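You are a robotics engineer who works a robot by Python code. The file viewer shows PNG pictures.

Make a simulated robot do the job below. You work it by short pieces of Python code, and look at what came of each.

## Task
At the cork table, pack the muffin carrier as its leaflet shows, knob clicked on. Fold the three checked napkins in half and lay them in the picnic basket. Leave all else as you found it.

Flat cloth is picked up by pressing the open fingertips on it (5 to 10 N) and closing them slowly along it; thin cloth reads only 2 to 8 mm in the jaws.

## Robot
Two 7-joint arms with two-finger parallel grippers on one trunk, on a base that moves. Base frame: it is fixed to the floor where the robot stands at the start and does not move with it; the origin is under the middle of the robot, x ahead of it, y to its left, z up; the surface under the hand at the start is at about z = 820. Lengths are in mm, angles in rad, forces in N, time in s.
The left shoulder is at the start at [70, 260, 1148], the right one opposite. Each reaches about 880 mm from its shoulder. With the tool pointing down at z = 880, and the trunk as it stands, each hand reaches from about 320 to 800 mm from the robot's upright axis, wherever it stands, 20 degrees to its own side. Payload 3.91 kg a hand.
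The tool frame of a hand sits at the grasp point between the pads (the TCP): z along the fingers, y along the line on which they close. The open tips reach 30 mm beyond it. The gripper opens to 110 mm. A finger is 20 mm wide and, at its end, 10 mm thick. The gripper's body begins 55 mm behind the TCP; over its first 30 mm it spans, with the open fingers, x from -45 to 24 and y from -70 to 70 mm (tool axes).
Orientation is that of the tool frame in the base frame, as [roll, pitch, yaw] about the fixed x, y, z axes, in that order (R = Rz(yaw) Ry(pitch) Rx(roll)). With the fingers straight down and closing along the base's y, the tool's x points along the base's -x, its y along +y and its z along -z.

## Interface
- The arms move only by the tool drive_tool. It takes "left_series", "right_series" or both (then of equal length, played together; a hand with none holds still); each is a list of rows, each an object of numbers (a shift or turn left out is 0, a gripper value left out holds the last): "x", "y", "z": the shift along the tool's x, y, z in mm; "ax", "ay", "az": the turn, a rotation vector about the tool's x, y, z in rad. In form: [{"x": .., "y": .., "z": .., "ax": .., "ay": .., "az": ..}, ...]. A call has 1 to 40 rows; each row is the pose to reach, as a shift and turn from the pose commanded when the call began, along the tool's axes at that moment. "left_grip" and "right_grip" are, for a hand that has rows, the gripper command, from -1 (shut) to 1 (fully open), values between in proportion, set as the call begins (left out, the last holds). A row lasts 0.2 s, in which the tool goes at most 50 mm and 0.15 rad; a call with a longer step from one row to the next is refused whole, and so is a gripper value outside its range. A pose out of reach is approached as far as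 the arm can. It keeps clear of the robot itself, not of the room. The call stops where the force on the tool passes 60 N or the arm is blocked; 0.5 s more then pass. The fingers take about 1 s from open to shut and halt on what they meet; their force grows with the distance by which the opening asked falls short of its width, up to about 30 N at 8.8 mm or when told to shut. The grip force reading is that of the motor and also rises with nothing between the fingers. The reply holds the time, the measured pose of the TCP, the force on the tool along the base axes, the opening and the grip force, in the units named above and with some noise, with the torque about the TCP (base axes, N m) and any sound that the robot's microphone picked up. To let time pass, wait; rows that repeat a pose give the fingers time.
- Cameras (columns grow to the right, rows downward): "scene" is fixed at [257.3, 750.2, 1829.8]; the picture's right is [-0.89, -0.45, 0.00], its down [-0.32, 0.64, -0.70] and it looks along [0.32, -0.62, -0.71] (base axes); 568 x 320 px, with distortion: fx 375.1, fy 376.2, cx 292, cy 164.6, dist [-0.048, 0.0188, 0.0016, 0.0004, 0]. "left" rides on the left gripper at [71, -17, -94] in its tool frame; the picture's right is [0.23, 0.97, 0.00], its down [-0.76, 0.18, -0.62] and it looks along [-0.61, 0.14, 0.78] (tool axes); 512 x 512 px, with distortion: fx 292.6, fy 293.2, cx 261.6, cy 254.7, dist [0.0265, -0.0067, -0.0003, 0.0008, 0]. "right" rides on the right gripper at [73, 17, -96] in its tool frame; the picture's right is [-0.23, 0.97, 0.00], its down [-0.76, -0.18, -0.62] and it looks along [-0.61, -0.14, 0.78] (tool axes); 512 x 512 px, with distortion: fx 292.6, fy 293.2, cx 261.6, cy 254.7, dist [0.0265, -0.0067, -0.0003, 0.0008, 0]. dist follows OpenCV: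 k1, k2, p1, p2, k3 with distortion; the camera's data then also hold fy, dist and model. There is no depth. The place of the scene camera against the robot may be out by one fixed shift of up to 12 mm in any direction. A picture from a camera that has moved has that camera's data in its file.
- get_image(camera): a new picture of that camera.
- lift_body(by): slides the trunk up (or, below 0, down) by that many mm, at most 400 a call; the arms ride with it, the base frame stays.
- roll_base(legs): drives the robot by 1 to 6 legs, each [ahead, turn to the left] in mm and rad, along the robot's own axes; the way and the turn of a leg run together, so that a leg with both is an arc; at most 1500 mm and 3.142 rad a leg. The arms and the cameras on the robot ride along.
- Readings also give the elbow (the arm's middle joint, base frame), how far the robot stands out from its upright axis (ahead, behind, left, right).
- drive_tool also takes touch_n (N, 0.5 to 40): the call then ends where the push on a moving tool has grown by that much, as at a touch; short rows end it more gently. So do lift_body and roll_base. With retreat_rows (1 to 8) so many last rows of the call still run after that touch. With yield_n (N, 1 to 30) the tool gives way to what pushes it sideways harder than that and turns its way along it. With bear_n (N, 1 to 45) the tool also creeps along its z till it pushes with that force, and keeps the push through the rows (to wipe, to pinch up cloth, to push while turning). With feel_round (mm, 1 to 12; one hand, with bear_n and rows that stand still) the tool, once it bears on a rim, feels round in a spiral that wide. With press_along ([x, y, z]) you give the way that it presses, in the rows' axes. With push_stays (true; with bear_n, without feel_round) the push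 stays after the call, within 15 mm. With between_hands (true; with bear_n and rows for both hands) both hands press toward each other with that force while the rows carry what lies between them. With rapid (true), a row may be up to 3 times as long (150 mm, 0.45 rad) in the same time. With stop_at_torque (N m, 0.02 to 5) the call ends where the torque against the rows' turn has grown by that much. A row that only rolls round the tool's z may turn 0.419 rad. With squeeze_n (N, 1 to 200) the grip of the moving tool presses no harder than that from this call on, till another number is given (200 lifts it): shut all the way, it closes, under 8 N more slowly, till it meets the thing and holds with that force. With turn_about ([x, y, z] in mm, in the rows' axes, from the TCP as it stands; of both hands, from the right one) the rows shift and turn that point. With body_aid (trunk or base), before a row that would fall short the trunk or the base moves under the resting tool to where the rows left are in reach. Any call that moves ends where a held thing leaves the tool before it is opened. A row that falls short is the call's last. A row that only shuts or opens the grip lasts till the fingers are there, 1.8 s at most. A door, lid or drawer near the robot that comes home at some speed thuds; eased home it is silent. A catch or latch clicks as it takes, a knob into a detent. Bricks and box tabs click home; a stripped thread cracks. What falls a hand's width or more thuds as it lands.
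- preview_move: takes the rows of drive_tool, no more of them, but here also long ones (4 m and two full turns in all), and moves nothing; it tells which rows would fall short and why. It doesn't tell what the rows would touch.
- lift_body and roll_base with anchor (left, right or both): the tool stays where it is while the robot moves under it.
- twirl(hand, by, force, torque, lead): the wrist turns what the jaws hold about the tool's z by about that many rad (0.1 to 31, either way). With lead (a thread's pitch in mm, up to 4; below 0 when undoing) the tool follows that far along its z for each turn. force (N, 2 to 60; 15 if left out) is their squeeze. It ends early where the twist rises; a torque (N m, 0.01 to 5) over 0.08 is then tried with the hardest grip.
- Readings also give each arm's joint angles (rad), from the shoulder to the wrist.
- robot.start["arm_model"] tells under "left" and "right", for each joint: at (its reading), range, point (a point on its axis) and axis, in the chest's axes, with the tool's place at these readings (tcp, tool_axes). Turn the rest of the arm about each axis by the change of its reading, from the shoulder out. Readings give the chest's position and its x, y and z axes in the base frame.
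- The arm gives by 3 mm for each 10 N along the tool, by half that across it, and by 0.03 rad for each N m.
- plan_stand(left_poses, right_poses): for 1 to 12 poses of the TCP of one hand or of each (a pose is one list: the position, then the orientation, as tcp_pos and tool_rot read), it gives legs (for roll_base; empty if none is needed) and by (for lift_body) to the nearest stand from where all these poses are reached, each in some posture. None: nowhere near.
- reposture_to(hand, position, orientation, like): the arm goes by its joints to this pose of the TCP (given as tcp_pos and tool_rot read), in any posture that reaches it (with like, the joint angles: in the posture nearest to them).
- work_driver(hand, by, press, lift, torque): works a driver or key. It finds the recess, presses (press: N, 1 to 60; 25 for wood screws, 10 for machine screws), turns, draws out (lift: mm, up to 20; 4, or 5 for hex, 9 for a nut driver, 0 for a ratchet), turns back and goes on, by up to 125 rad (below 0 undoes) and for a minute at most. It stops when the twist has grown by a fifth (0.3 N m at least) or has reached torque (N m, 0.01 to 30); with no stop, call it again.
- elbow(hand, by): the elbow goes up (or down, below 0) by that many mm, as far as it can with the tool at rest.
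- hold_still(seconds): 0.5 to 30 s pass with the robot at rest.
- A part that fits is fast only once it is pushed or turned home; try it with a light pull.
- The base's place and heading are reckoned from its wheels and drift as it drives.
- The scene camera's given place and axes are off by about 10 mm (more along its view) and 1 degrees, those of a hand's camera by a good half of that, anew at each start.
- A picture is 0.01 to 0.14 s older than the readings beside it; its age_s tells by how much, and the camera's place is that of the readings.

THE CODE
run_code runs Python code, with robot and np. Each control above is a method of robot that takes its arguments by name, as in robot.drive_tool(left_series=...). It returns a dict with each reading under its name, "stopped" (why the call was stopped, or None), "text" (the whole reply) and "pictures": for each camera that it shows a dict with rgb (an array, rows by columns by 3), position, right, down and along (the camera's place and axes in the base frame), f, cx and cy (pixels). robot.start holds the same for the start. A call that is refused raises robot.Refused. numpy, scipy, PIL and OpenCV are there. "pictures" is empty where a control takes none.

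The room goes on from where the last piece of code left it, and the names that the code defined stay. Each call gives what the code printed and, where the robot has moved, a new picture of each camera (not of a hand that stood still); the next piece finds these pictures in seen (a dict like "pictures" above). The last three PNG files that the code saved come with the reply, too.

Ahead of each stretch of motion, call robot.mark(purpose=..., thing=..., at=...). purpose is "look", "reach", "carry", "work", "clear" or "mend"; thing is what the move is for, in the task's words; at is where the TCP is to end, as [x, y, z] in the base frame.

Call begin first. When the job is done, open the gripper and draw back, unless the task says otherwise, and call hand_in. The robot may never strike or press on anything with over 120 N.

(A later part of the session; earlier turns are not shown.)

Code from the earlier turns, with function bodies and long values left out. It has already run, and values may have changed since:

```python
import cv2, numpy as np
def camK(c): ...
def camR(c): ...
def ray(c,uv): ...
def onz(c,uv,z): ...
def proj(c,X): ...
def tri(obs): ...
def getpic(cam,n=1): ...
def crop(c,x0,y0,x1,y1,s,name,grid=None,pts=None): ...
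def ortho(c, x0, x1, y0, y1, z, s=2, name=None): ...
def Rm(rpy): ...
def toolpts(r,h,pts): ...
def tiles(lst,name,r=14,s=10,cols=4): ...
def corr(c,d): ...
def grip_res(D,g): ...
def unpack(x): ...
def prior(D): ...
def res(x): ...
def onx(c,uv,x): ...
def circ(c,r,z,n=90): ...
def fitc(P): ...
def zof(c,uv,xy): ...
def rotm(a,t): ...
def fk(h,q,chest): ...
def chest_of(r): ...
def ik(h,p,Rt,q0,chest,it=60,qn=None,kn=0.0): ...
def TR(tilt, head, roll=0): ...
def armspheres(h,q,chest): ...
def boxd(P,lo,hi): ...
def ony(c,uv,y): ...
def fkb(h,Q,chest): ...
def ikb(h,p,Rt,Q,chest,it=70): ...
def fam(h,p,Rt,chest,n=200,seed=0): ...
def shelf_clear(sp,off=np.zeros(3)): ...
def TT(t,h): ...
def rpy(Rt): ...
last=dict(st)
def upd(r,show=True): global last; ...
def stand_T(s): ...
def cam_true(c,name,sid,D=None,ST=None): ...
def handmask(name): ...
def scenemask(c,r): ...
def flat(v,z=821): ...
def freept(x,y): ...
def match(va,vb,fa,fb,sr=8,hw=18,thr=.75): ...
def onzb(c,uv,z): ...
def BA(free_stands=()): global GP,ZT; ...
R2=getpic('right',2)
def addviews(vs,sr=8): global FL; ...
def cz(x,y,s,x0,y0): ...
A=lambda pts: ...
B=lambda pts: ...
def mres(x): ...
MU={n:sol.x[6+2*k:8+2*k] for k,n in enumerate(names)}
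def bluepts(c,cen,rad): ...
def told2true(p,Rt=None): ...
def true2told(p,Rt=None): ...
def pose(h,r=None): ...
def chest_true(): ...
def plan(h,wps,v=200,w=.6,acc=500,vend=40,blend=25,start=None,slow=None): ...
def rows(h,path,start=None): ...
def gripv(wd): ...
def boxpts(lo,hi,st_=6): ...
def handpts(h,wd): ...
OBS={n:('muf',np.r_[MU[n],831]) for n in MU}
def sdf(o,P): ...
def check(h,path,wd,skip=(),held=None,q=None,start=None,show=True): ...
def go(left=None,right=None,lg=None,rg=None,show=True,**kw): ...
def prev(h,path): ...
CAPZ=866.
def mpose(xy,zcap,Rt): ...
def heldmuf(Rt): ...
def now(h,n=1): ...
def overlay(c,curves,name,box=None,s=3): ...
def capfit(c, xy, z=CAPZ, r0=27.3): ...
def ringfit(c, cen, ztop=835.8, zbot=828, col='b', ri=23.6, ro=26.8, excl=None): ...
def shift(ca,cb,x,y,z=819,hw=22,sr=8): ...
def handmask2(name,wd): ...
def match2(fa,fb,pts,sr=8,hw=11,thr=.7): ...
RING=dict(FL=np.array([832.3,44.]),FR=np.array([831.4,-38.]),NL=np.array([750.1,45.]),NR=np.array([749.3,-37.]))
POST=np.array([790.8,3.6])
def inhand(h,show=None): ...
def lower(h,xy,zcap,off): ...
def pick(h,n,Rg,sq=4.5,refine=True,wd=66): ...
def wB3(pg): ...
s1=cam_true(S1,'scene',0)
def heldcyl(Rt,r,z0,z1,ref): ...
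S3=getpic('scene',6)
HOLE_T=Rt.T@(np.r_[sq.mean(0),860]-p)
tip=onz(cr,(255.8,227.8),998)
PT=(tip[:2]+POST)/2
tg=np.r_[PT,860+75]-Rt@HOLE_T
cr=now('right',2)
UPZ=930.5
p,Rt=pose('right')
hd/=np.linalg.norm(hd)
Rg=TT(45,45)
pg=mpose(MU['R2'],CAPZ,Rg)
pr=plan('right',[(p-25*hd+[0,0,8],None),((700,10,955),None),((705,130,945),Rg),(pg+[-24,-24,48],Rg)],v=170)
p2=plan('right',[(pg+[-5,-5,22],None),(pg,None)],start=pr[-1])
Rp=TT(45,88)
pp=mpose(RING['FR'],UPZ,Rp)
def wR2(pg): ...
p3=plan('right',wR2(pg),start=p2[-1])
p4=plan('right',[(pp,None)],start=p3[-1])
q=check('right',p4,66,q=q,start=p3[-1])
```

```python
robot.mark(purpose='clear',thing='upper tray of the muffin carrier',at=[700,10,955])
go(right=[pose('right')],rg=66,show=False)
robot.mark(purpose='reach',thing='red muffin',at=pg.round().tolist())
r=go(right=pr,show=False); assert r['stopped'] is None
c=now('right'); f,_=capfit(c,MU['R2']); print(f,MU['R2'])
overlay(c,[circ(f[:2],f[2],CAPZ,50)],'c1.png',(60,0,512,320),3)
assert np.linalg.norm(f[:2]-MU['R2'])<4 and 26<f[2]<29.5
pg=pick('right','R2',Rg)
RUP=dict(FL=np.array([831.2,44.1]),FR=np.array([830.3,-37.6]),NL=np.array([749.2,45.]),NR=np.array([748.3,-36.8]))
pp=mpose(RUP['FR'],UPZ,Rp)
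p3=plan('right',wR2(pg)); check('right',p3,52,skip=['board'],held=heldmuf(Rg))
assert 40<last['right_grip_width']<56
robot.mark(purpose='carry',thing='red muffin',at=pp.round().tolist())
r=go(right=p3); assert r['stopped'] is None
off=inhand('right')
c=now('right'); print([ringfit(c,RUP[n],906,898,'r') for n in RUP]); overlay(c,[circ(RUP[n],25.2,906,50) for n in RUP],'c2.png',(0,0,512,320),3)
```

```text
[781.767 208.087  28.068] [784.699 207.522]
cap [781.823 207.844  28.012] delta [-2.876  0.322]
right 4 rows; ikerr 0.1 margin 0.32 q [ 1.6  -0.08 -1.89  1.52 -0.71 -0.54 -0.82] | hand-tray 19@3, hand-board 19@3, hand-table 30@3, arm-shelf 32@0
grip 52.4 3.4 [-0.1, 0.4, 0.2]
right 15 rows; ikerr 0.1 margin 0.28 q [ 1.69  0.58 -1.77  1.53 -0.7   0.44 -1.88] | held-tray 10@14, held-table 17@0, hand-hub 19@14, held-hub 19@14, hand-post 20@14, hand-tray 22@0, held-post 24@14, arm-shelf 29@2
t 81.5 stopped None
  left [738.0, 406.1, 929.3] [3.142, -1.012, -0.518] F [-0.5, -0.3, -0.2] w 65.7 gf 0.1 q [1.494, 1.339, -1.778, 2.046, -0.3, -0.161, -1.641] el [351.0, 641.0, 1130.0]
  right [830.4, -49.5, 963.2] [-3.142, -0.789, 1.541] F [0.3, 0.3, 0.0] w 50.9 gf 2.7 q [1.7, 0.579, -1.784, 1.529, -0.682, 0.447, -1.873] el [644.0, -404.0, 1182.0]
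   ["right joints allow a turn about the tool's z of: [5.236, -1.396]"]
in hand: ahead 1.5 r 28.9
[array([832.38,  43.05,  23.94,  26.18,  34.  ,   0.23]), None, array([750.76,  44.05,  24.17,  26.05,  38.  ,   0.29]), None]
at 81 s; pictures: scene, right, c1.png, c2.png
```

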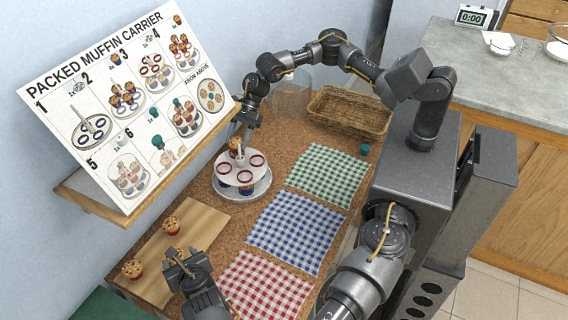

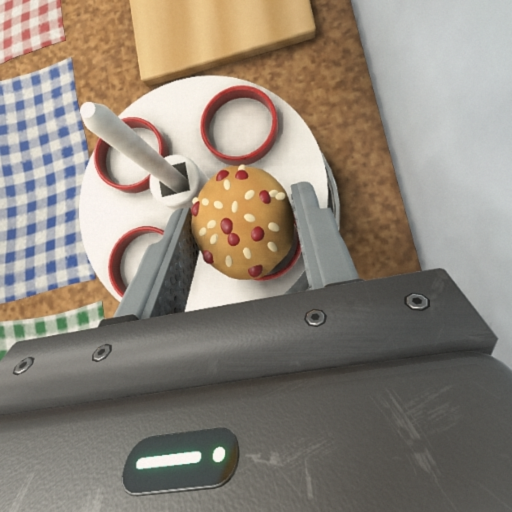

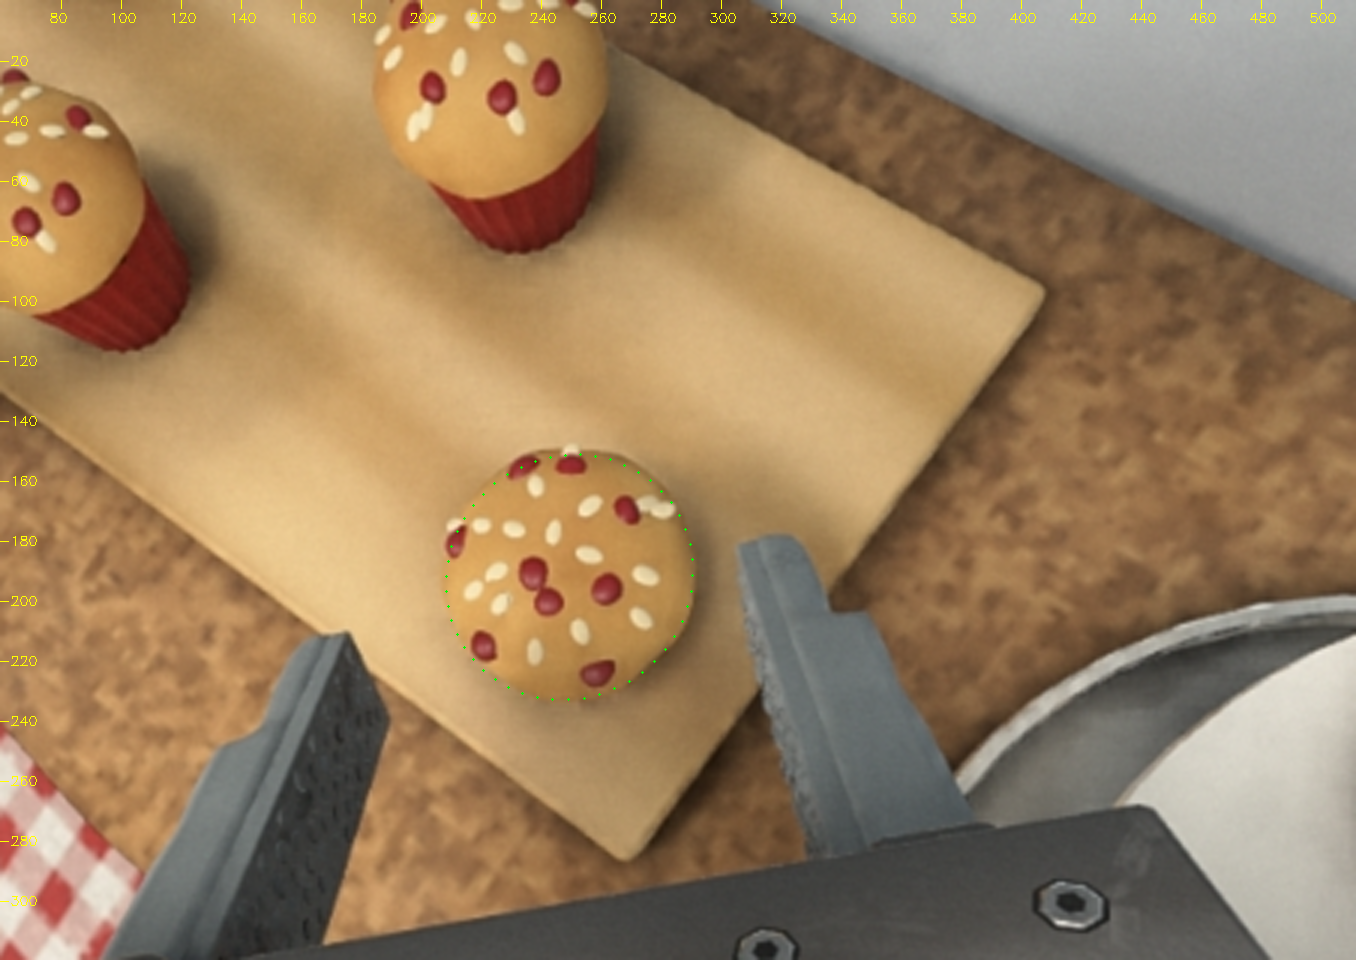

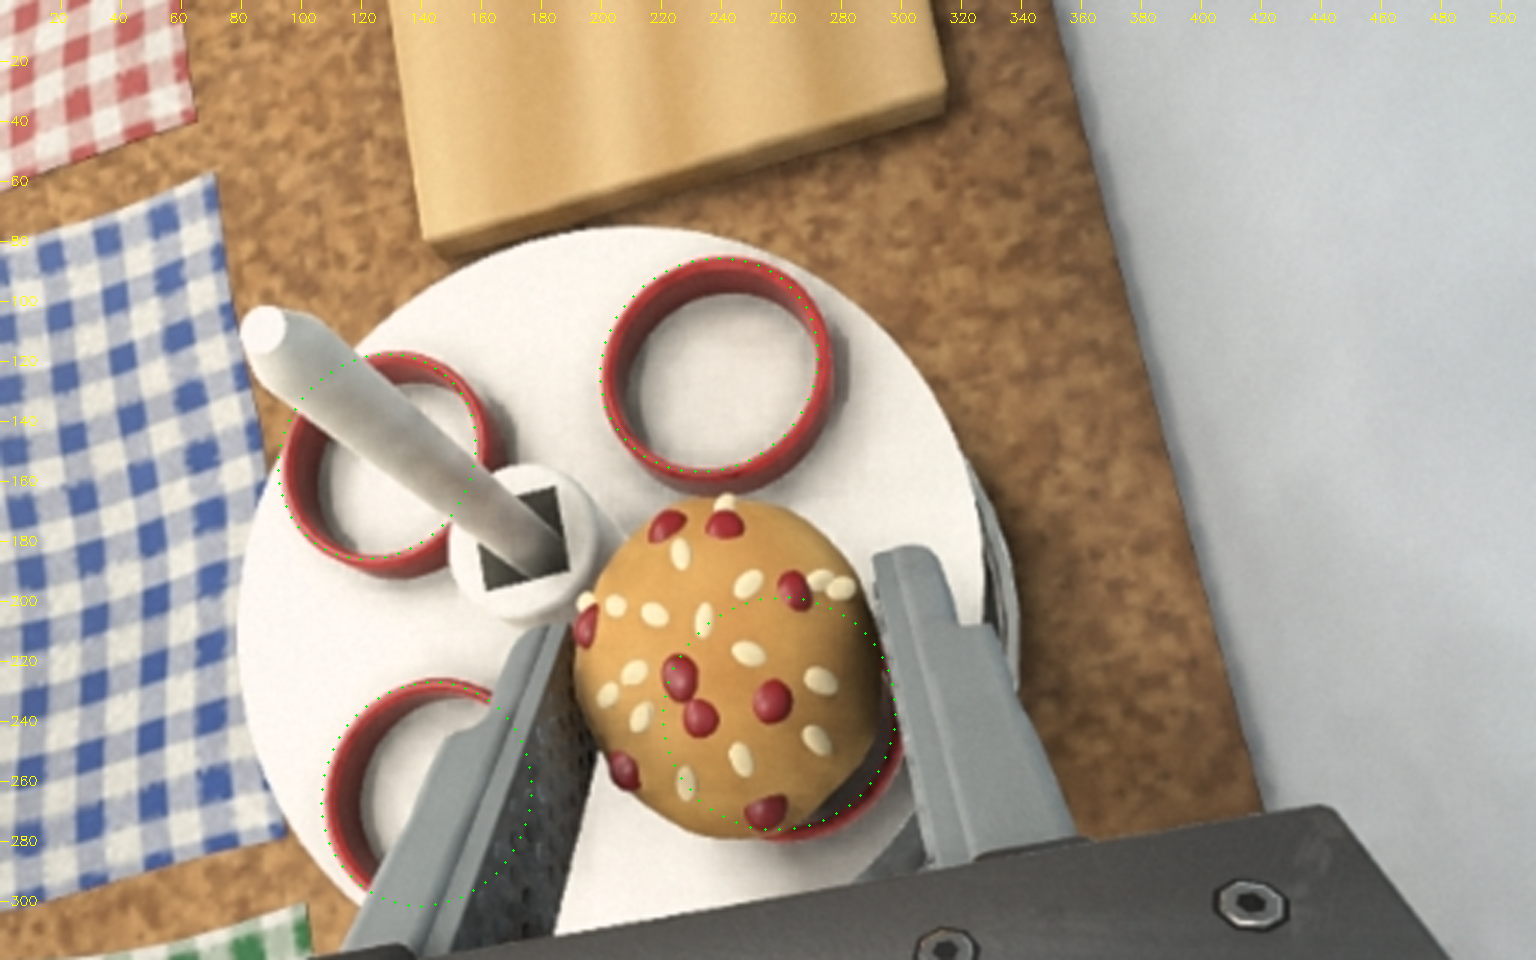

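```python
lower('right',RUP['FR']+[1.2,-1],UPZ,off); OBS['uFR']=('muf',np.r_[RUP['FR'],896])
s3=cam_true(S3,'scene',0)
print('dome bottom',fitc([onz(s3,p,820) for p in [(266.5,103),(288,115.8),(309,103),(275,113),(302,113)]]), fitc([onz(s3,p,950) for p in [(264.5,78),(288,65.2),(311.5,78),(289,91.3),(272,68.5),(304,69)]]),onz(s3,(288.4,73),970))
DOME=np.array([840,-480.])
p,Rt=pose('right'); Rd=TT(38,15); pd=np.r_[DOME,962]-25*Rd[:,2]
pr=plan('right',[(p+[0,-24,24],None),(p+[-20,-110,60],None),((790,-380,1050),TT(40,30)),(pd+[-15,-4,55],Rd)]); check('right',pr,66,skip=['uFR'])
Rg=TT(58,-30); pg=mpose(MU['R1'],CAPZ,Rg)
p2=plan('left',[(pg+[-6,4,22],None),(pg,None)]); q=check('left',p2,66,skip=['R1'])
Rp=TT(58,-86); pp=mpose(RUP['FL'],UPZ,Rp)
def wR1(pg): return [(pg+[0,0,25],None),(mpose((765,300),935,TT(58,-45)),TT(58,-45)),(mpose((785,150),955,TT(58,-70)),TT(58,-70)),(mpose((826,72),953,Rp),Rp),(pp+[0,0,18],None)]
p3=plan('left',wR1(pg),start=p2[-1]); q=check('left',p3,52,skip=['R1','board'],held=heldmuf(Rg),q=q,start=p2[-1])
p4=plan('left',[(pp,None)],start=p3[-1]); q=check('left',p4,66,q=q,start=p3[-1])
```

```text
None dz [ 0.006  0.35  -3.082] [-0.1, 0.1, 1.3]
dome bottom (array([ 839.802, -477.946]), np.float64(94.4223082478754)) (array([ 840.154, -474.655]), np.float64(97.24788854629878)) [ 841.307 -479.079  970.   ]
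right 17 rows; ikerr 0.1 margin 0.33 q [ 2.04  1.33 -1.8   1.7  -1.14  0.02 -1.37] | hand-tray 10@0, hand-hub 15@0, hand-post 25@0, hand-postfoot 37@0, hand-collar 37@15, hand-mFR 42@0, hand-mNR 44@0
left 4 rows; ikerr 0.1 margin 0.48 q [ 1.38  1.19 -1.82  1.9  -0.16 -0.18 -1.7 ] | hand-board 20@3, hand-table 31@3
left 12 rows; ikerr 0.1 margin 0.49 q [ 1.59  0.43 -1.77  1.39 -0.43  0.53 -1.87] | held-tray 7@11, arm-shelf 16@9, hand-post 16@11, held-table 16@0, hand-hub 16@11, held-hub 19@11, held-post 23@11, hand-tray 28@11
left 2 rows; ikerr 0.0 margin 0.78 q [ 1.56  0.42 -1.79  1.38 -0.42  0.53 -1.89] | hand-hub 7@1, hand-tray 10@1, hand-post 15@0, arm-shelf 20@0, hand-postfoot 27@1, hand-mFL 40@1, hand-uFR 43@1, hand-mNL 44@1
at 83 s; pictures: scene, right
```

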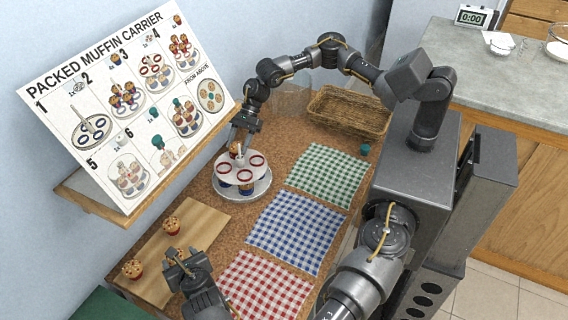

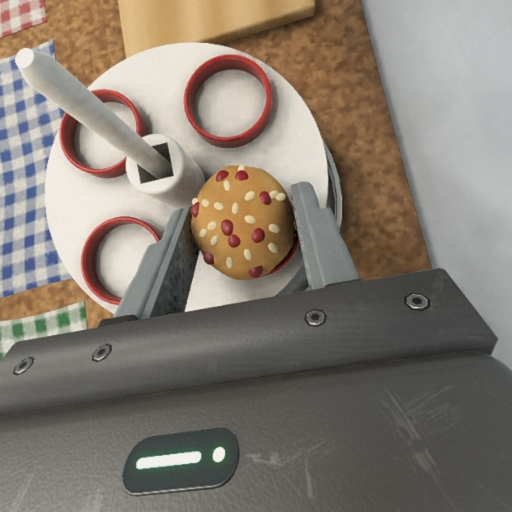

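```python
UPZ=928.5
robot.mark(purpose='clear',thing='red muffin',at=(pd+[-15,-4,55]).round().tolist())
go(right=[pose('right')],rg=66,show=False)
r=go(right=pr); assert r['stopped'] is None
c=now('left'); f,_=capfit(c,MU['R1']); print(f,MU['R1'])
assert np.linalg.norm(f[:2]-MU['R1'])<5 and 26<f[2]<30.5
robot.mark(purpose='reach',thing='red muffin',at=pg.round().tolist())
pg=pick('left','R1',Rg,refine=False)
pp=mpose(RUP['FL']+[.8,-.8],UPZ,Rp)
def wR1(pg): return [(pg+[0,0,25],None),(mpose((765,300),932,TT(58,-45)),TT(58,-45)),(mpose((785,150),950,TT(58,-70)),TT(58,-70)),(mpose((826,72),949,Rp),Rp),(pp+[0,0,19],None)]
p3=plan('left',wR1(pg)); check('left',p3,52,skip=['board'],held=heldmuf(Rg))
assert 40<last['left_grip_width']<56
robot.mark(purpose='carry',thing='red muffin',at=pp.round().tolist())
r=go(left=p3); assert r['stopped'] is None
print('shelf clear',shelf_clear(armspheres('left',last['left_joint angles'],chest_true())))
off=inhand('left')
c=now('left'); print([ringfit(c,RUP[n],905,897,'r') for n in RUP]); overlay(c,[circ(RUP[n],25.2,905,50) for n in RUP],'c2.png',(0,0,512,320),3)
```

```text
t 87.1 stopped None
  left [738.2, 406.2, 929.0] [3.142, -1.012, -0.518] F [-0.4, -0.4, -0.1] w 65.7 gf 0.1 q [1.487, 1.337, -1.782, 2.044, -0.291, -0.161, -1.648] el [351.0, 641.0, 1132.0]
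  right [811.4, -486.9, 1037.4] [3.136, -0.665, 0.269] F [0.1, -0.1, -0.1] w 66.1 gf 0.1 q [2.011, 1.337, -1.759, 1.705, -1.141, 0.007, -1.375] el [435.0, -599.0, 1193.0]
   ["right joints allow a turn about the tool's z of: [4.363, -1.571]"]
[787.843 378.931  28.092] [788.669 379.025]
left 4 rows; ikerr 0.1 margin 0.48 q [ 1.37  1.19 -1.82  1.9  -0.15 -0.18 -1.7 ] | hand-board 20@3, hand-table 31@3
grip 51.7 5.6 [-0.5, -0.2, 2.4]
left 12 rows; ikerr 0.1 margin 0.50 q [ 1.58  0.42 -1.76  1.38 -0.44  0.53 -1.88] | held-tray 6@11, hand-hub 15@11, hand-post 16@11, held-table 16@0, arm-shelf 18@11, held-hub 18@11, held-post 23@11, hand-tray 27@11
t 93.0 stopped None
  left [831.5, 60.0, 956.6] [3.14, -1.012, -1.492] F [-0.5, -0.4, -0.3] w 50.5 gf 3.0 q [1.578, 0.421, -1.763, 1.382, -0.447, 0.525, -1.883] el [609.0, 425.0, 1145.0]
  right [811.7, -486.6, 1037.5] [3.135, -0.665, 0.271] F [0.2, 0.3, -0.1] w 66.1 gf 0.1 q [2.011, 1.337, -1.759, 1.707, -1.14, 0.005, -1.374] el [435.0, -598.0, 1193.0]
   ["left joints allow a turn about the tool's z of: [1.571, -5.411]"]
shelf clear 17.0455229350507
in hand: ahead 1.6 r 29.0
[array([832.7 ,  39.86,  25.95,  27.8 ,  19.  ,   0.17]), None, array([749.84,  42.12,  25.07,  27.29,  16.  ,   0.27]), array([750.82, -39.64,  23.76,  26.44,  40.  ,   0.31])]
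at 93 s; pictures: scene, right, left, c2.png
```

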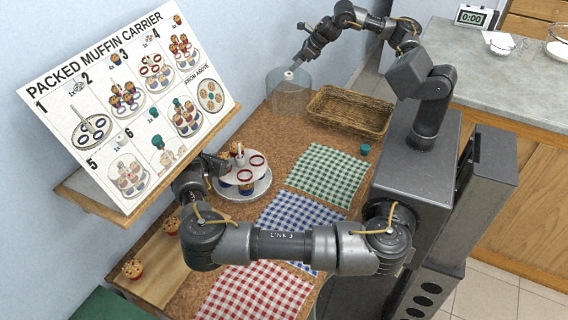

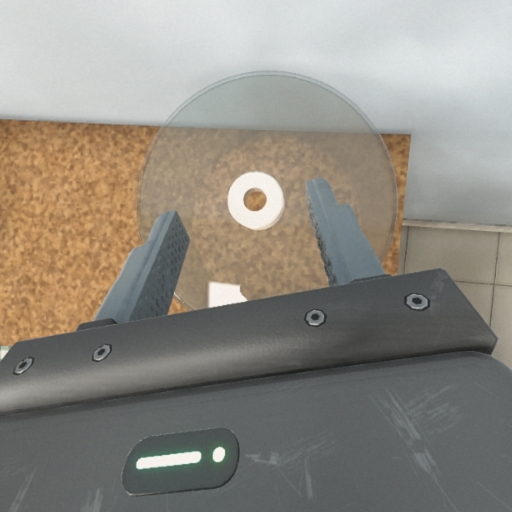

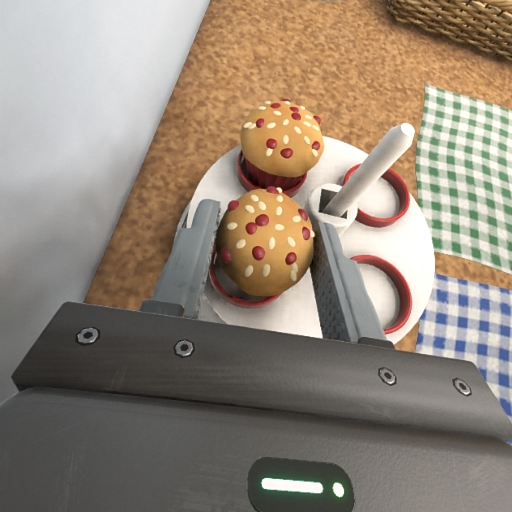

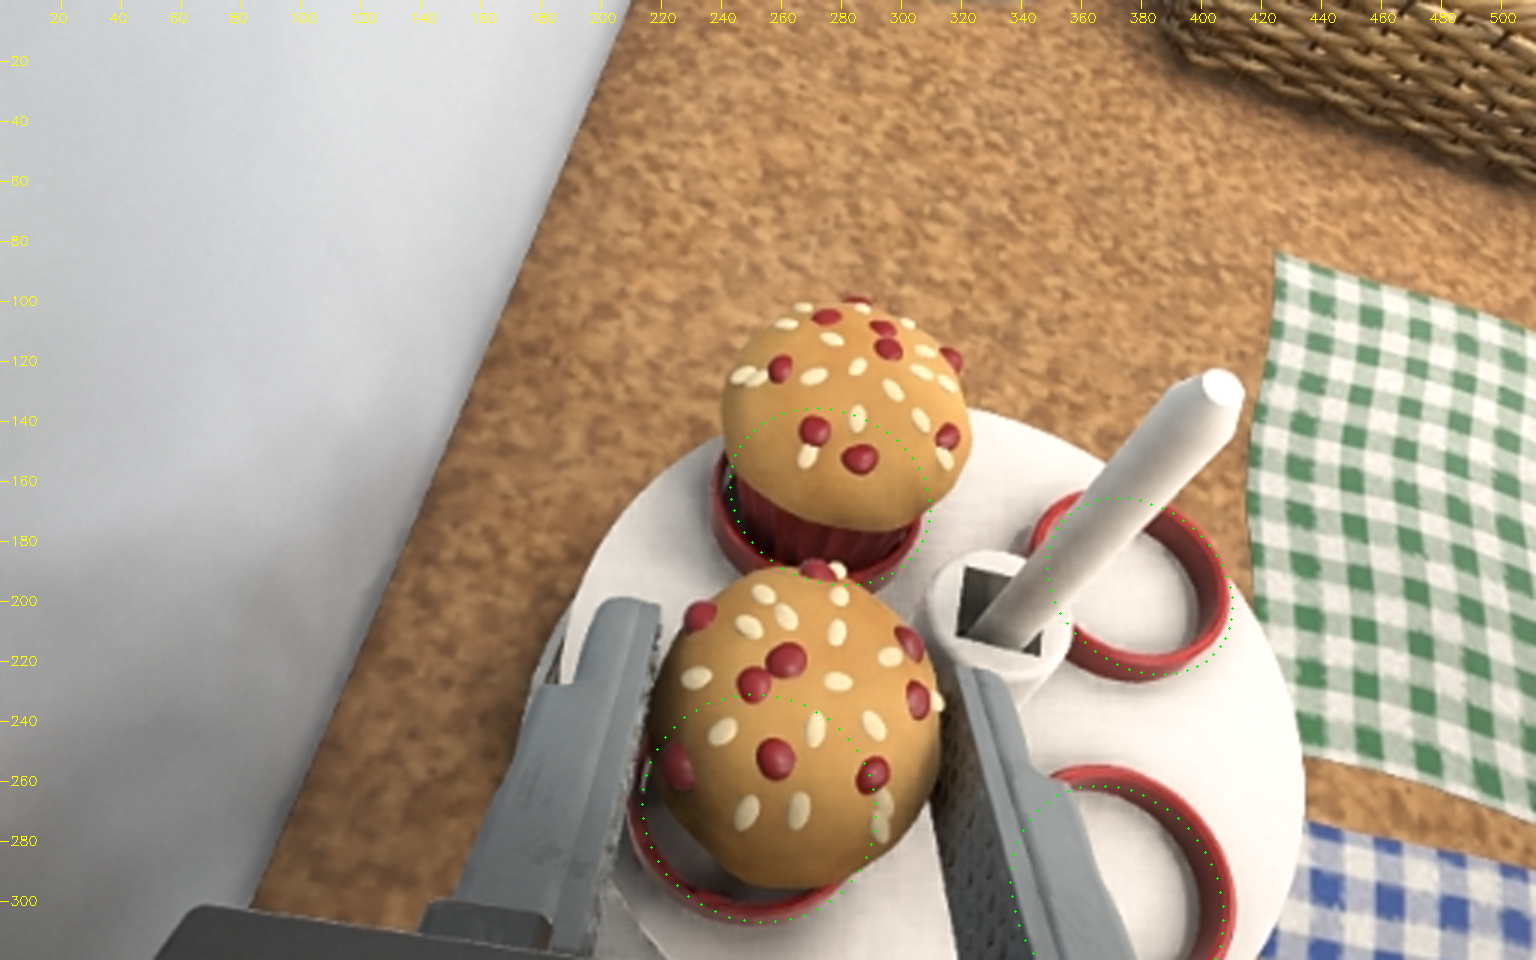

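```python
lower('left',[832.7,42.6],UPZ,off); OBS['uFL']=('muf',np.r_[RUP['FL'],895])
p,Rt=pose('left')
Rg=TT(50,-30); pg=mpose(MU['R4'],CAPZ,Rg)
pl=plan('left',[(p+[0,28,12],None),((815,160,945),TT(56,-62)),((815,280,928),TT(52,-35)),(pg+[-25,14,40],Rg)],v=170); q=check('left',pl,66,skip=['uFL']); check('left',pl[:4],66)
p2=plan('left',[(pg+[-5,4,22],None),(pg,None)],start=pl[-1]); q=check('left',p2,66,skip=['R4'],q=q,start=pl[-1])
Rp=TT(50,-7); pp=mpose(RUP['NR'],UPZ,Rp)
def wR4(pg): return [(pg+[0,0,25],None),(mpose((790,240),920,Rg),None),(mpose((715,130),955,TT(50,-25)),TT(50,-25)),(mpose((714,5),957,TT(50,-14)),TT(50,-14)),(mpose((742,-36),955,Rp),Rp),(pp+[0,0,20],None)]
p3=plan('left',wR4(pg),start=p2[-1]); q=check('left',p3,52,skip=['R4','board'],held=heldmuf(Rg),q=q,start=p2[-1])
p4=plan('left',[(pp,None)],start=p3[-1]); q=check('left',p4,64,q=q,start=p3[-1])
cr=now('right',3); overlay(cr,[circ(DOME,19,970,30),circ(DOME,97,950,90),circ(DOME,97,820,90)],'c1.png',(120,50,420,320),5)
```

```text
None dz [ 0.192  0.391 -1.743] [0.2, 0.3, 1.7]
left 11 rows; ikerr 0.1 margin 0.62 q [ 1.55  0.93 -1.76  1.81 -0.51 -0.25 -1.44] | hand-tray 8@0, hand-hub 12@0, hand-R4 19@9, hand-post 21@0, arm-shelf 28@1, hand-postfoot 30@0, hand-mFL 39@0, hand-mNL 43@0
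left 4 rows; ikerr 0.1 margin 0.79 q [ 1.55  0.67 -1.74  1.67 -0.43  0.2  -1.75] | hand-uFL 2@0, hand-tray 8@0, hand-hub 12@0, hand-post 21@0, arm-shelf 28@1, hand-postfoot 30@0, hand-mFL 39@0, hand-mNL 43@0
left 3 rows; ikerr 0.1 margin 0.72 q [ 1.47  0.85 -1.77  1.68 -0.43 -0.25 -1.49] | hand-board 20@2, hand-table 31@2
left 14 rows; ikerr 0.1 margin 0.08 q [ 1.93 -0.27 -1.94  1.87 -1.37 -0.61  0.43] | held-tray 8@13, held-table 16@0, hand-hub 17@13, hand-post 18@13, held-hub 20@13, held-post 26@13, hand-tray 27@13, held-uFR 29@13
left 2 rows; ikerr 0.0 margin 0.10 q [ 1.89 -0.28 -1.97  1.85 -1.36 -0.65  0.44] | hand-hub 6@1, hand-tray 7@1, hand-post 16@1, hand-postfoot 28@1, hand-mNR 38@1, hand-uFR 42@1, hand-mNL 43@1
at 94 s; pictures: scene, left, c1.png
```

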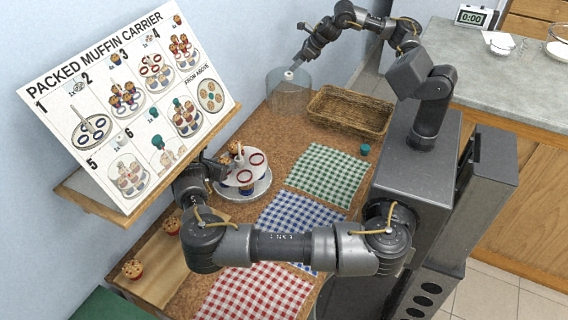

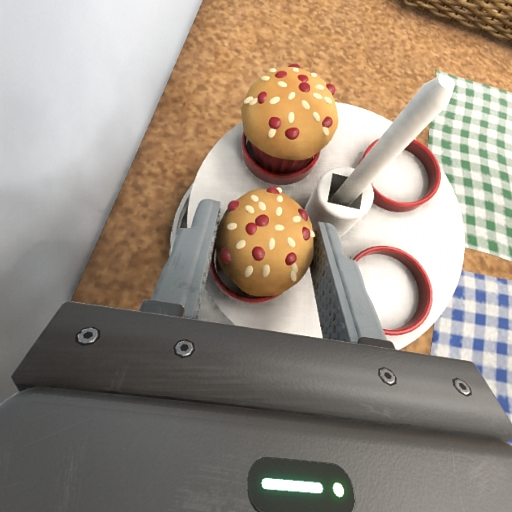

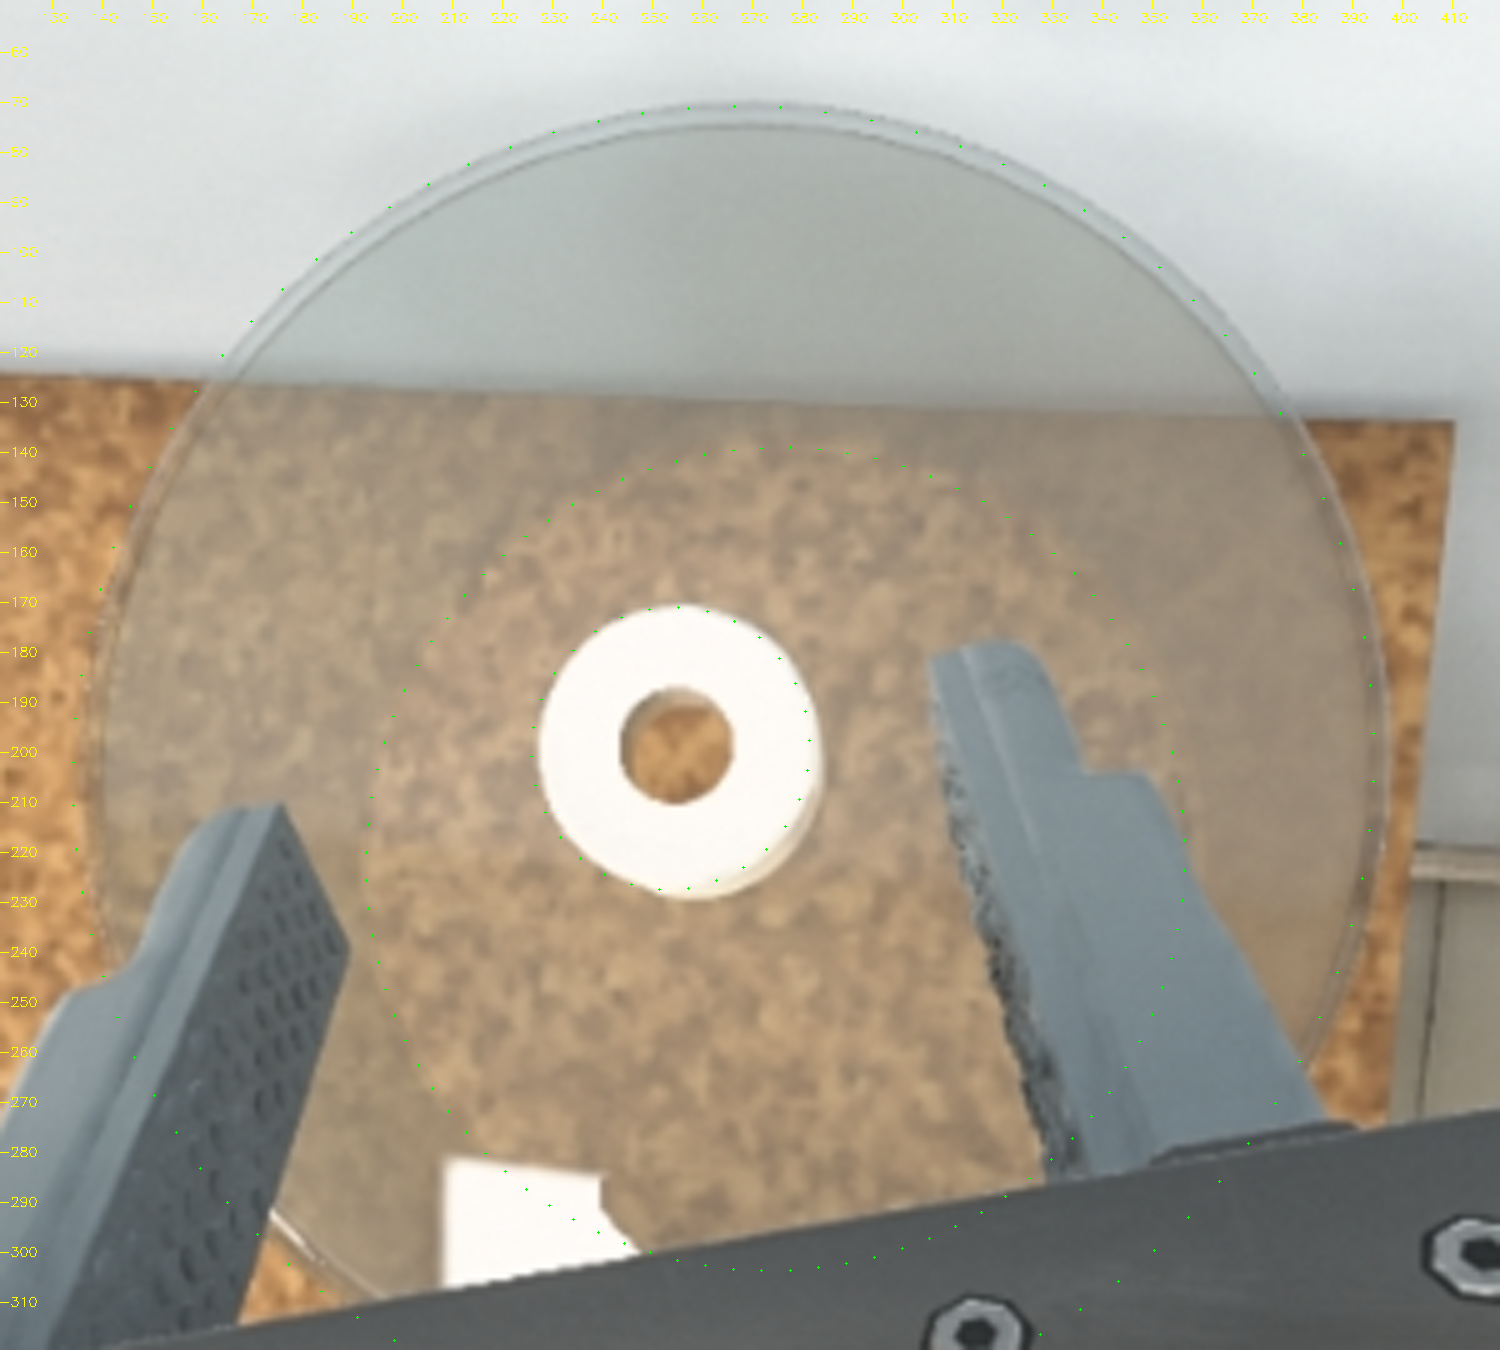

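```python
robot.mark(purpose='clear',thing='red muffin',at=(p+[0,28,12]).round().tolist())
go(left=[pose('left')],lg=66,show=False)
robot.mark(purpose='reach',thing='red muffin',at=pg.round().tolist())
r=go(left=pl,show=False); assert r['stopped'] is None
c=now('left'); f,_=capfit(c,MU['R4']); print(f,MU['R4'])
assert np.linalg.norm(f[:2]-MU['R4'])<5 and 26<f[2]<30.5
pg=pick('left','R4',Rg)
pp=mpose(RUP['NR']+[2.2,-1.5],UPZ,Rp)
p3=plan('left',wR4(pg)); check('left',p3,52,skip=['board'],held=heldmuf(Rg)); prev('left',p3)
assert 40<last['left_grip_width']<56
robot.mark(purpose='carry',thing='red muffin',at=pp.round().tolist())
r=go(left=p3); assert r['stopped'] is None
off=inhand('left')
c=now('left'); print([ringfit(c,RUP[n],906,898,'r') for n in RUP]); overlay(c,[circ(RUP[n],25.2,906,50) for n in RUP],'c2.png',(0,0,512,320),3)
```

```text
[872.542 292.069  28.428] [872.042 292.948]
cap [872.557 292.095  28.433] delta [ 0.515 -0.853]
left 4 rows; ikerr 0.1 margin 0.72 q [ 1.48  0.84 -1.8   1.68 -0.41 -0.24 -1.48] | hand-board 20@3, hand-table 31@3
grip 50.5 3.5 [-1.0, -0.2, 0.6]
left 14 rows; ikerr 0.1 margin 0.10 q [ 1.94 -0.27 -1.95  1.86 -1.35 -0.6   0.43] | held-tray 7@13, hand-hub 15@13, held-table 16@0, hand-post 17@13, held-hub 19@13, held-post 25@13, held-uFR 27@13, hand-tray 27@13
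preview: every row is in reach
t 104.5 stopped None
  left [737.2, -34.7, 959.5] [-3.138, -0.869, -0.12] F [-0.9, -0.3, -0.5] w 49.8 gf 2.7 q [2.028, -0.309, -2.035, 1.869, -1.232, -0.548, 0.459] el [593.0, 155.0, 1289.0]
  right [811.8, -486.2, 1037.8] [3.135, -0.665, 0.271] F [0.3, 0.1, 0.2] w 66.1 gf 0.1 q [2.016, 1.335, -1.761, 1.705, -1.145, 0.007, -1.374] el [434.9, -598.1, 1192.0]
   ["left joints allow a turn about the tool's z of: [0.873, -2.618]"]
in hand: ahead -0.2 r 28.7
[None, None, array([752.85,  44.59,  24.  ,  26.77,  47.  ,   0.37]), None]
at 104 s; pictures: scene, left, c2.png
```

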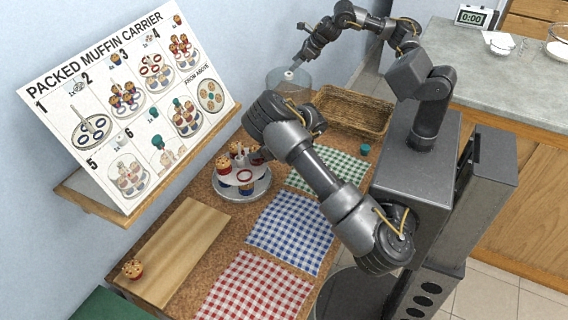

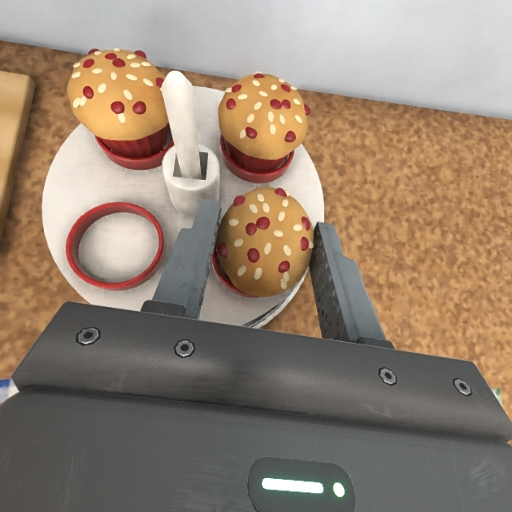

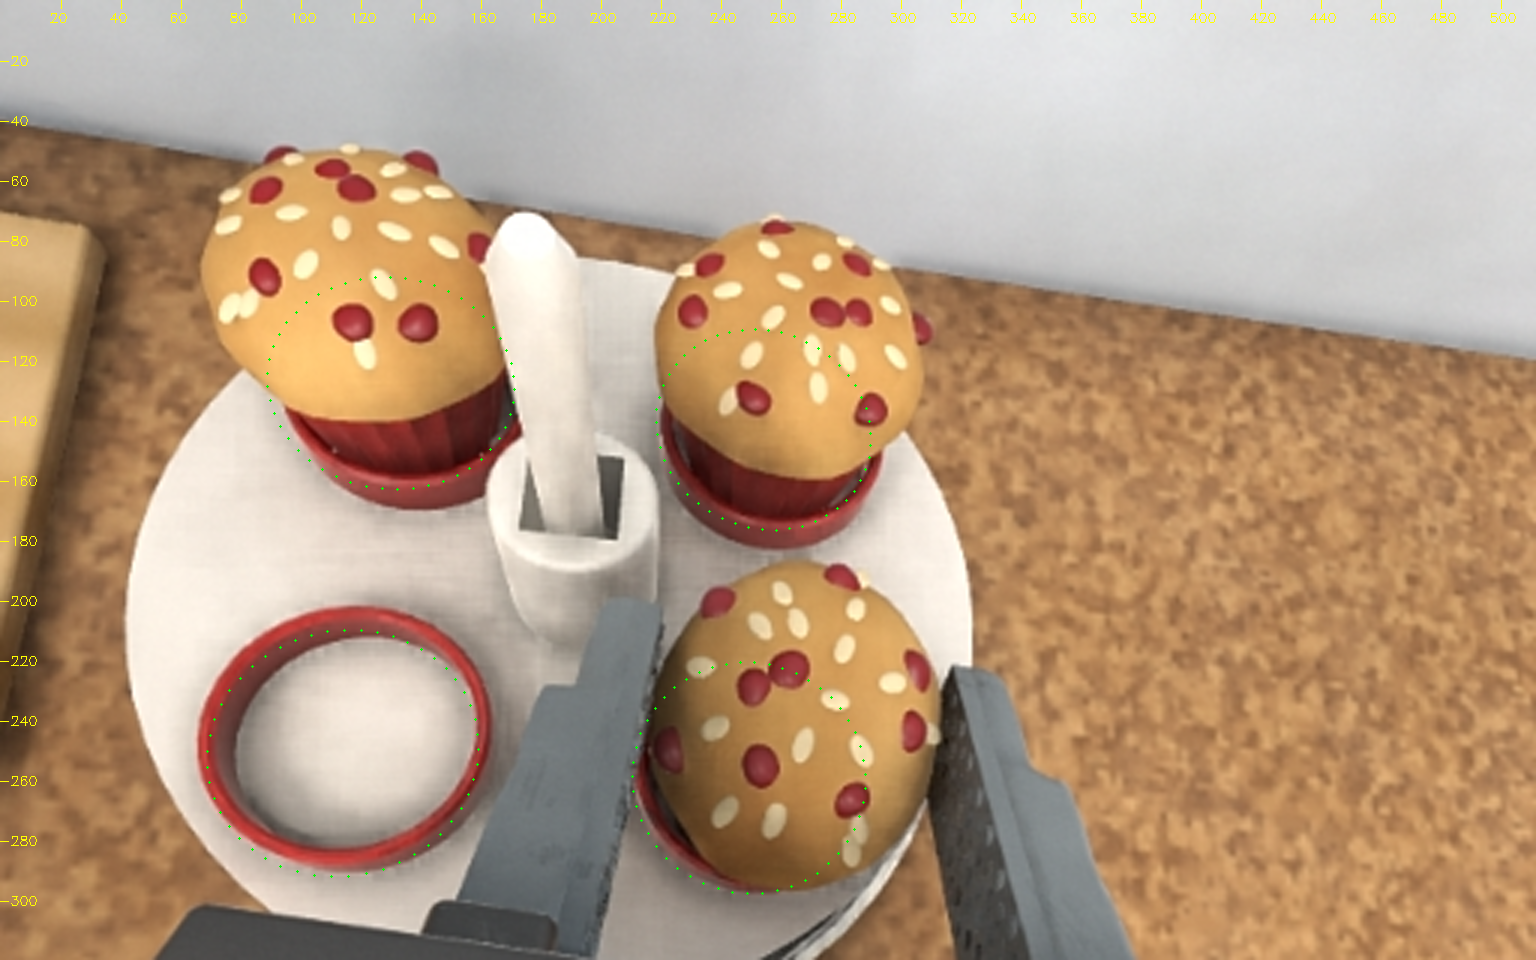

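```python
lower('left',[751.4,-37.6],UPZ,off); OBS['uNR']=('muf',np.r_[750,-37,895])
p,Rt=pose('left')
Rg=TT(47,-15); pg=mpose(MU['R3'],CAPZ,Rg)
pl=plan('left',[(p+[-24,3,20],None),((692,15,980),TT(48,-16)),((740,280,945),Rg),(pg+[-28,6,42],Rg)]); q=check('left',pl,66,skip=['uNR']); check('left',pl[:5],66)
p2=plan('left',[(pg+[-5,1,22],None),(pg,None)],start=pl[-1]); q=check('left',p2,66,skip=['R3'],q=q,start=pl[-1])
Rp=TT(47,-12); pp=mpose([752,44.4],UPZ,Rp)
def wR3(pg): return [(pg+[0,0,25],None),(mpose((790,370),915,Rg),None),(mpose((735,160),955,Rp),Rp),(mpose((748,56),953,Rp),Rp),(pp+[0,0,20],None)]
p3=plan('left',wR3(pg),start=p2[-1]); q=check('left',p3,52,skip=['R3','board'],held=heldmuf(Rg),q=q,start=p2[-1])
p4=plan('left',[(pp,None)],start=p3[-1]); q=check('left',p4,64,q=q,start=p3[-1])
```

```text
stopped in row 3 (left hand): the force on the tool changed by as much as was asked; the commanded pose now lies on the row's line, as far along as the tool got dz [-0.698 -1.408 -0.621] [-0.6, 0.0, 0.9]
left 17 rows; ikerr 0.1 margin 0.07 q [ 1.76  1.08 -2.04  1.67 -0.47 -0.13 -1.36] | hand-hub 8@0, hand-tray 10@0, hand-post 18@0, hand-R3 22@15, hand-postfoot 31@0, hand-mNR 40@0, hand-uFR 43@0
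left 5 rows; ikerr 0.1 margin 0.07 q [ 2.04  0.09 -2.05  2.3  -1.15 -0.72  0.28] | hand-uNR 3@0, hand-hub 8@0, hand-tray 10@0, hand-post 18@0, hand-postfoot 31@0, hand-mNR 40@0, hand-uFR 43@0
left 3 rows; ikerr 0.1 margin 0.52 q [ 1.65  0.99 -2.05  1.53 -0.36 -0.11 -1.38] | hand-board 20@2, hand-table 31@2
left 15 rows; ikerr 0.1 margin 0.20 q [ 1.98 -0.   -2.01  2.08 -1.17 -0.65  0.23] | held-tray 8@14, held-table 16@0, hand-uNR 17@14, held-hub 17@14, held-post 22@14, hand-hub 22@14, hand-post 25@14, held-uFL 27@14
left 2 rows; ikerr 0.0 margin 0.30 q [ 1.94 -0.01 -2.04  2.07 -1.16 -0.69  0.23] | hand-tray 7@1, hand-uNR 10@1, hand-hub 15@1, hand-post 25@1, hand-postfoot 35@1, hand-uFL 36@1, hand-mNL 38@1, hand-mNR 42@1
at 106 s; pictures: scene, left
```

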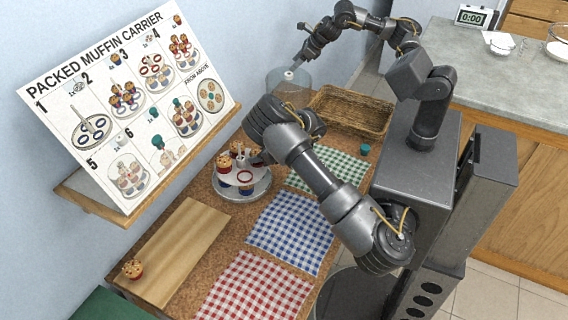

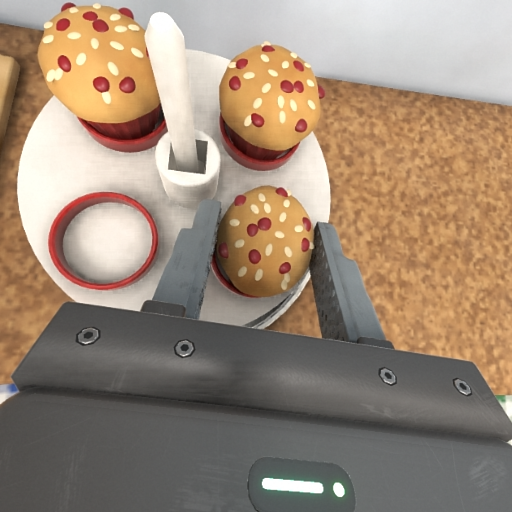

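```python
robot.mark(purpose='clear',thing='red muffin',at=[692,15,980])
go(left=[pose('left')],lg=65,show=False)
robot.mark(purpose='reach',thing='red muffin',at=pg.round().tolist())
r=go(left=pl,show=False); assert r['stopped'] is None
c=now('left'); f,_=capfit(c,MU['R3']); print(f,MU['R3'])
assert np.linalg.norm(f[:2]-MU['R3'])<4 and 26<f[2]<30.5
pg=pick('left','R3',Rg)
p3=plan('left',wR3(pg)); check('left',p3,52,skip=['board'],held=heldmuf(Rg))
assert 40<last['left_grip_width']<56
robot.mark(purpose='carry',thing='red muffin',at=pp.round().tolist())
r=go(left=p3); assert r['stopped'] is None
off=inhand('left')
c=now('left'); print([ringfit(c,RUP[n],906,898,'r') for n in RUP]); overlay(c,[circ(RUP[n]+[2.7,-.6],25.2,906,50) for n in RUP],'c2.png',(0,0,512,320),3)
```

```text
[877.019 461.71   28.201] [877.25  461.013]
cap [876.962 461.724  28.199] delta [-0.287  0.711]
left 4 rows; ikerr 0.1 margin 0.53 q [ 1.64  0.99 -2.03  1.53 -0.37 -0.12 -1.38] | hand-board 20@3, hand-table 31@3
grip 52.1 3.4 [-0.5, -0.5, 1.1]
left 15 rows; ikerr 0.1 margin 0.20 q [ 1.97  0.   -1.99  2.08 -1.19 -0.65  0.23] | held-tray 7@14, held-table 16@0, hand-uNR 17@14, held-hub 17@14, held-post 22@14, hand-hub 22@14, hand-post 25@14, held-uFL 27@14
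t 117.3 stopped None
  left [738.9, 47.8, 960.4] [-3.14, -0.826, -0.204] F [-0.5, -0.3, -0.6] w 50.5 gf 2.7 q [1.977, -0.009, -2.007, 2.08, -1.182, -0.653, 0.244] el [616.0, 267.0, 1284.0]
  right [811.4, -486.6, 1037.8] [3.135, -0.665, 0.271] F [0.5, -0.1, 0.3] w 66.1 gf 0.0 q [2.016, 1.335, -1.761, 1.705, -1.145, 0.007, -1.374] el [434.9, -598.1, 1192.0]
   ["left joints allow a turn about the tool's z of: [3.316, -2.793]"]
in hand: ahead 0.9 r 28.9
[None, None, None, None]
at 117 s; pictures: scene, left, c2.png
```

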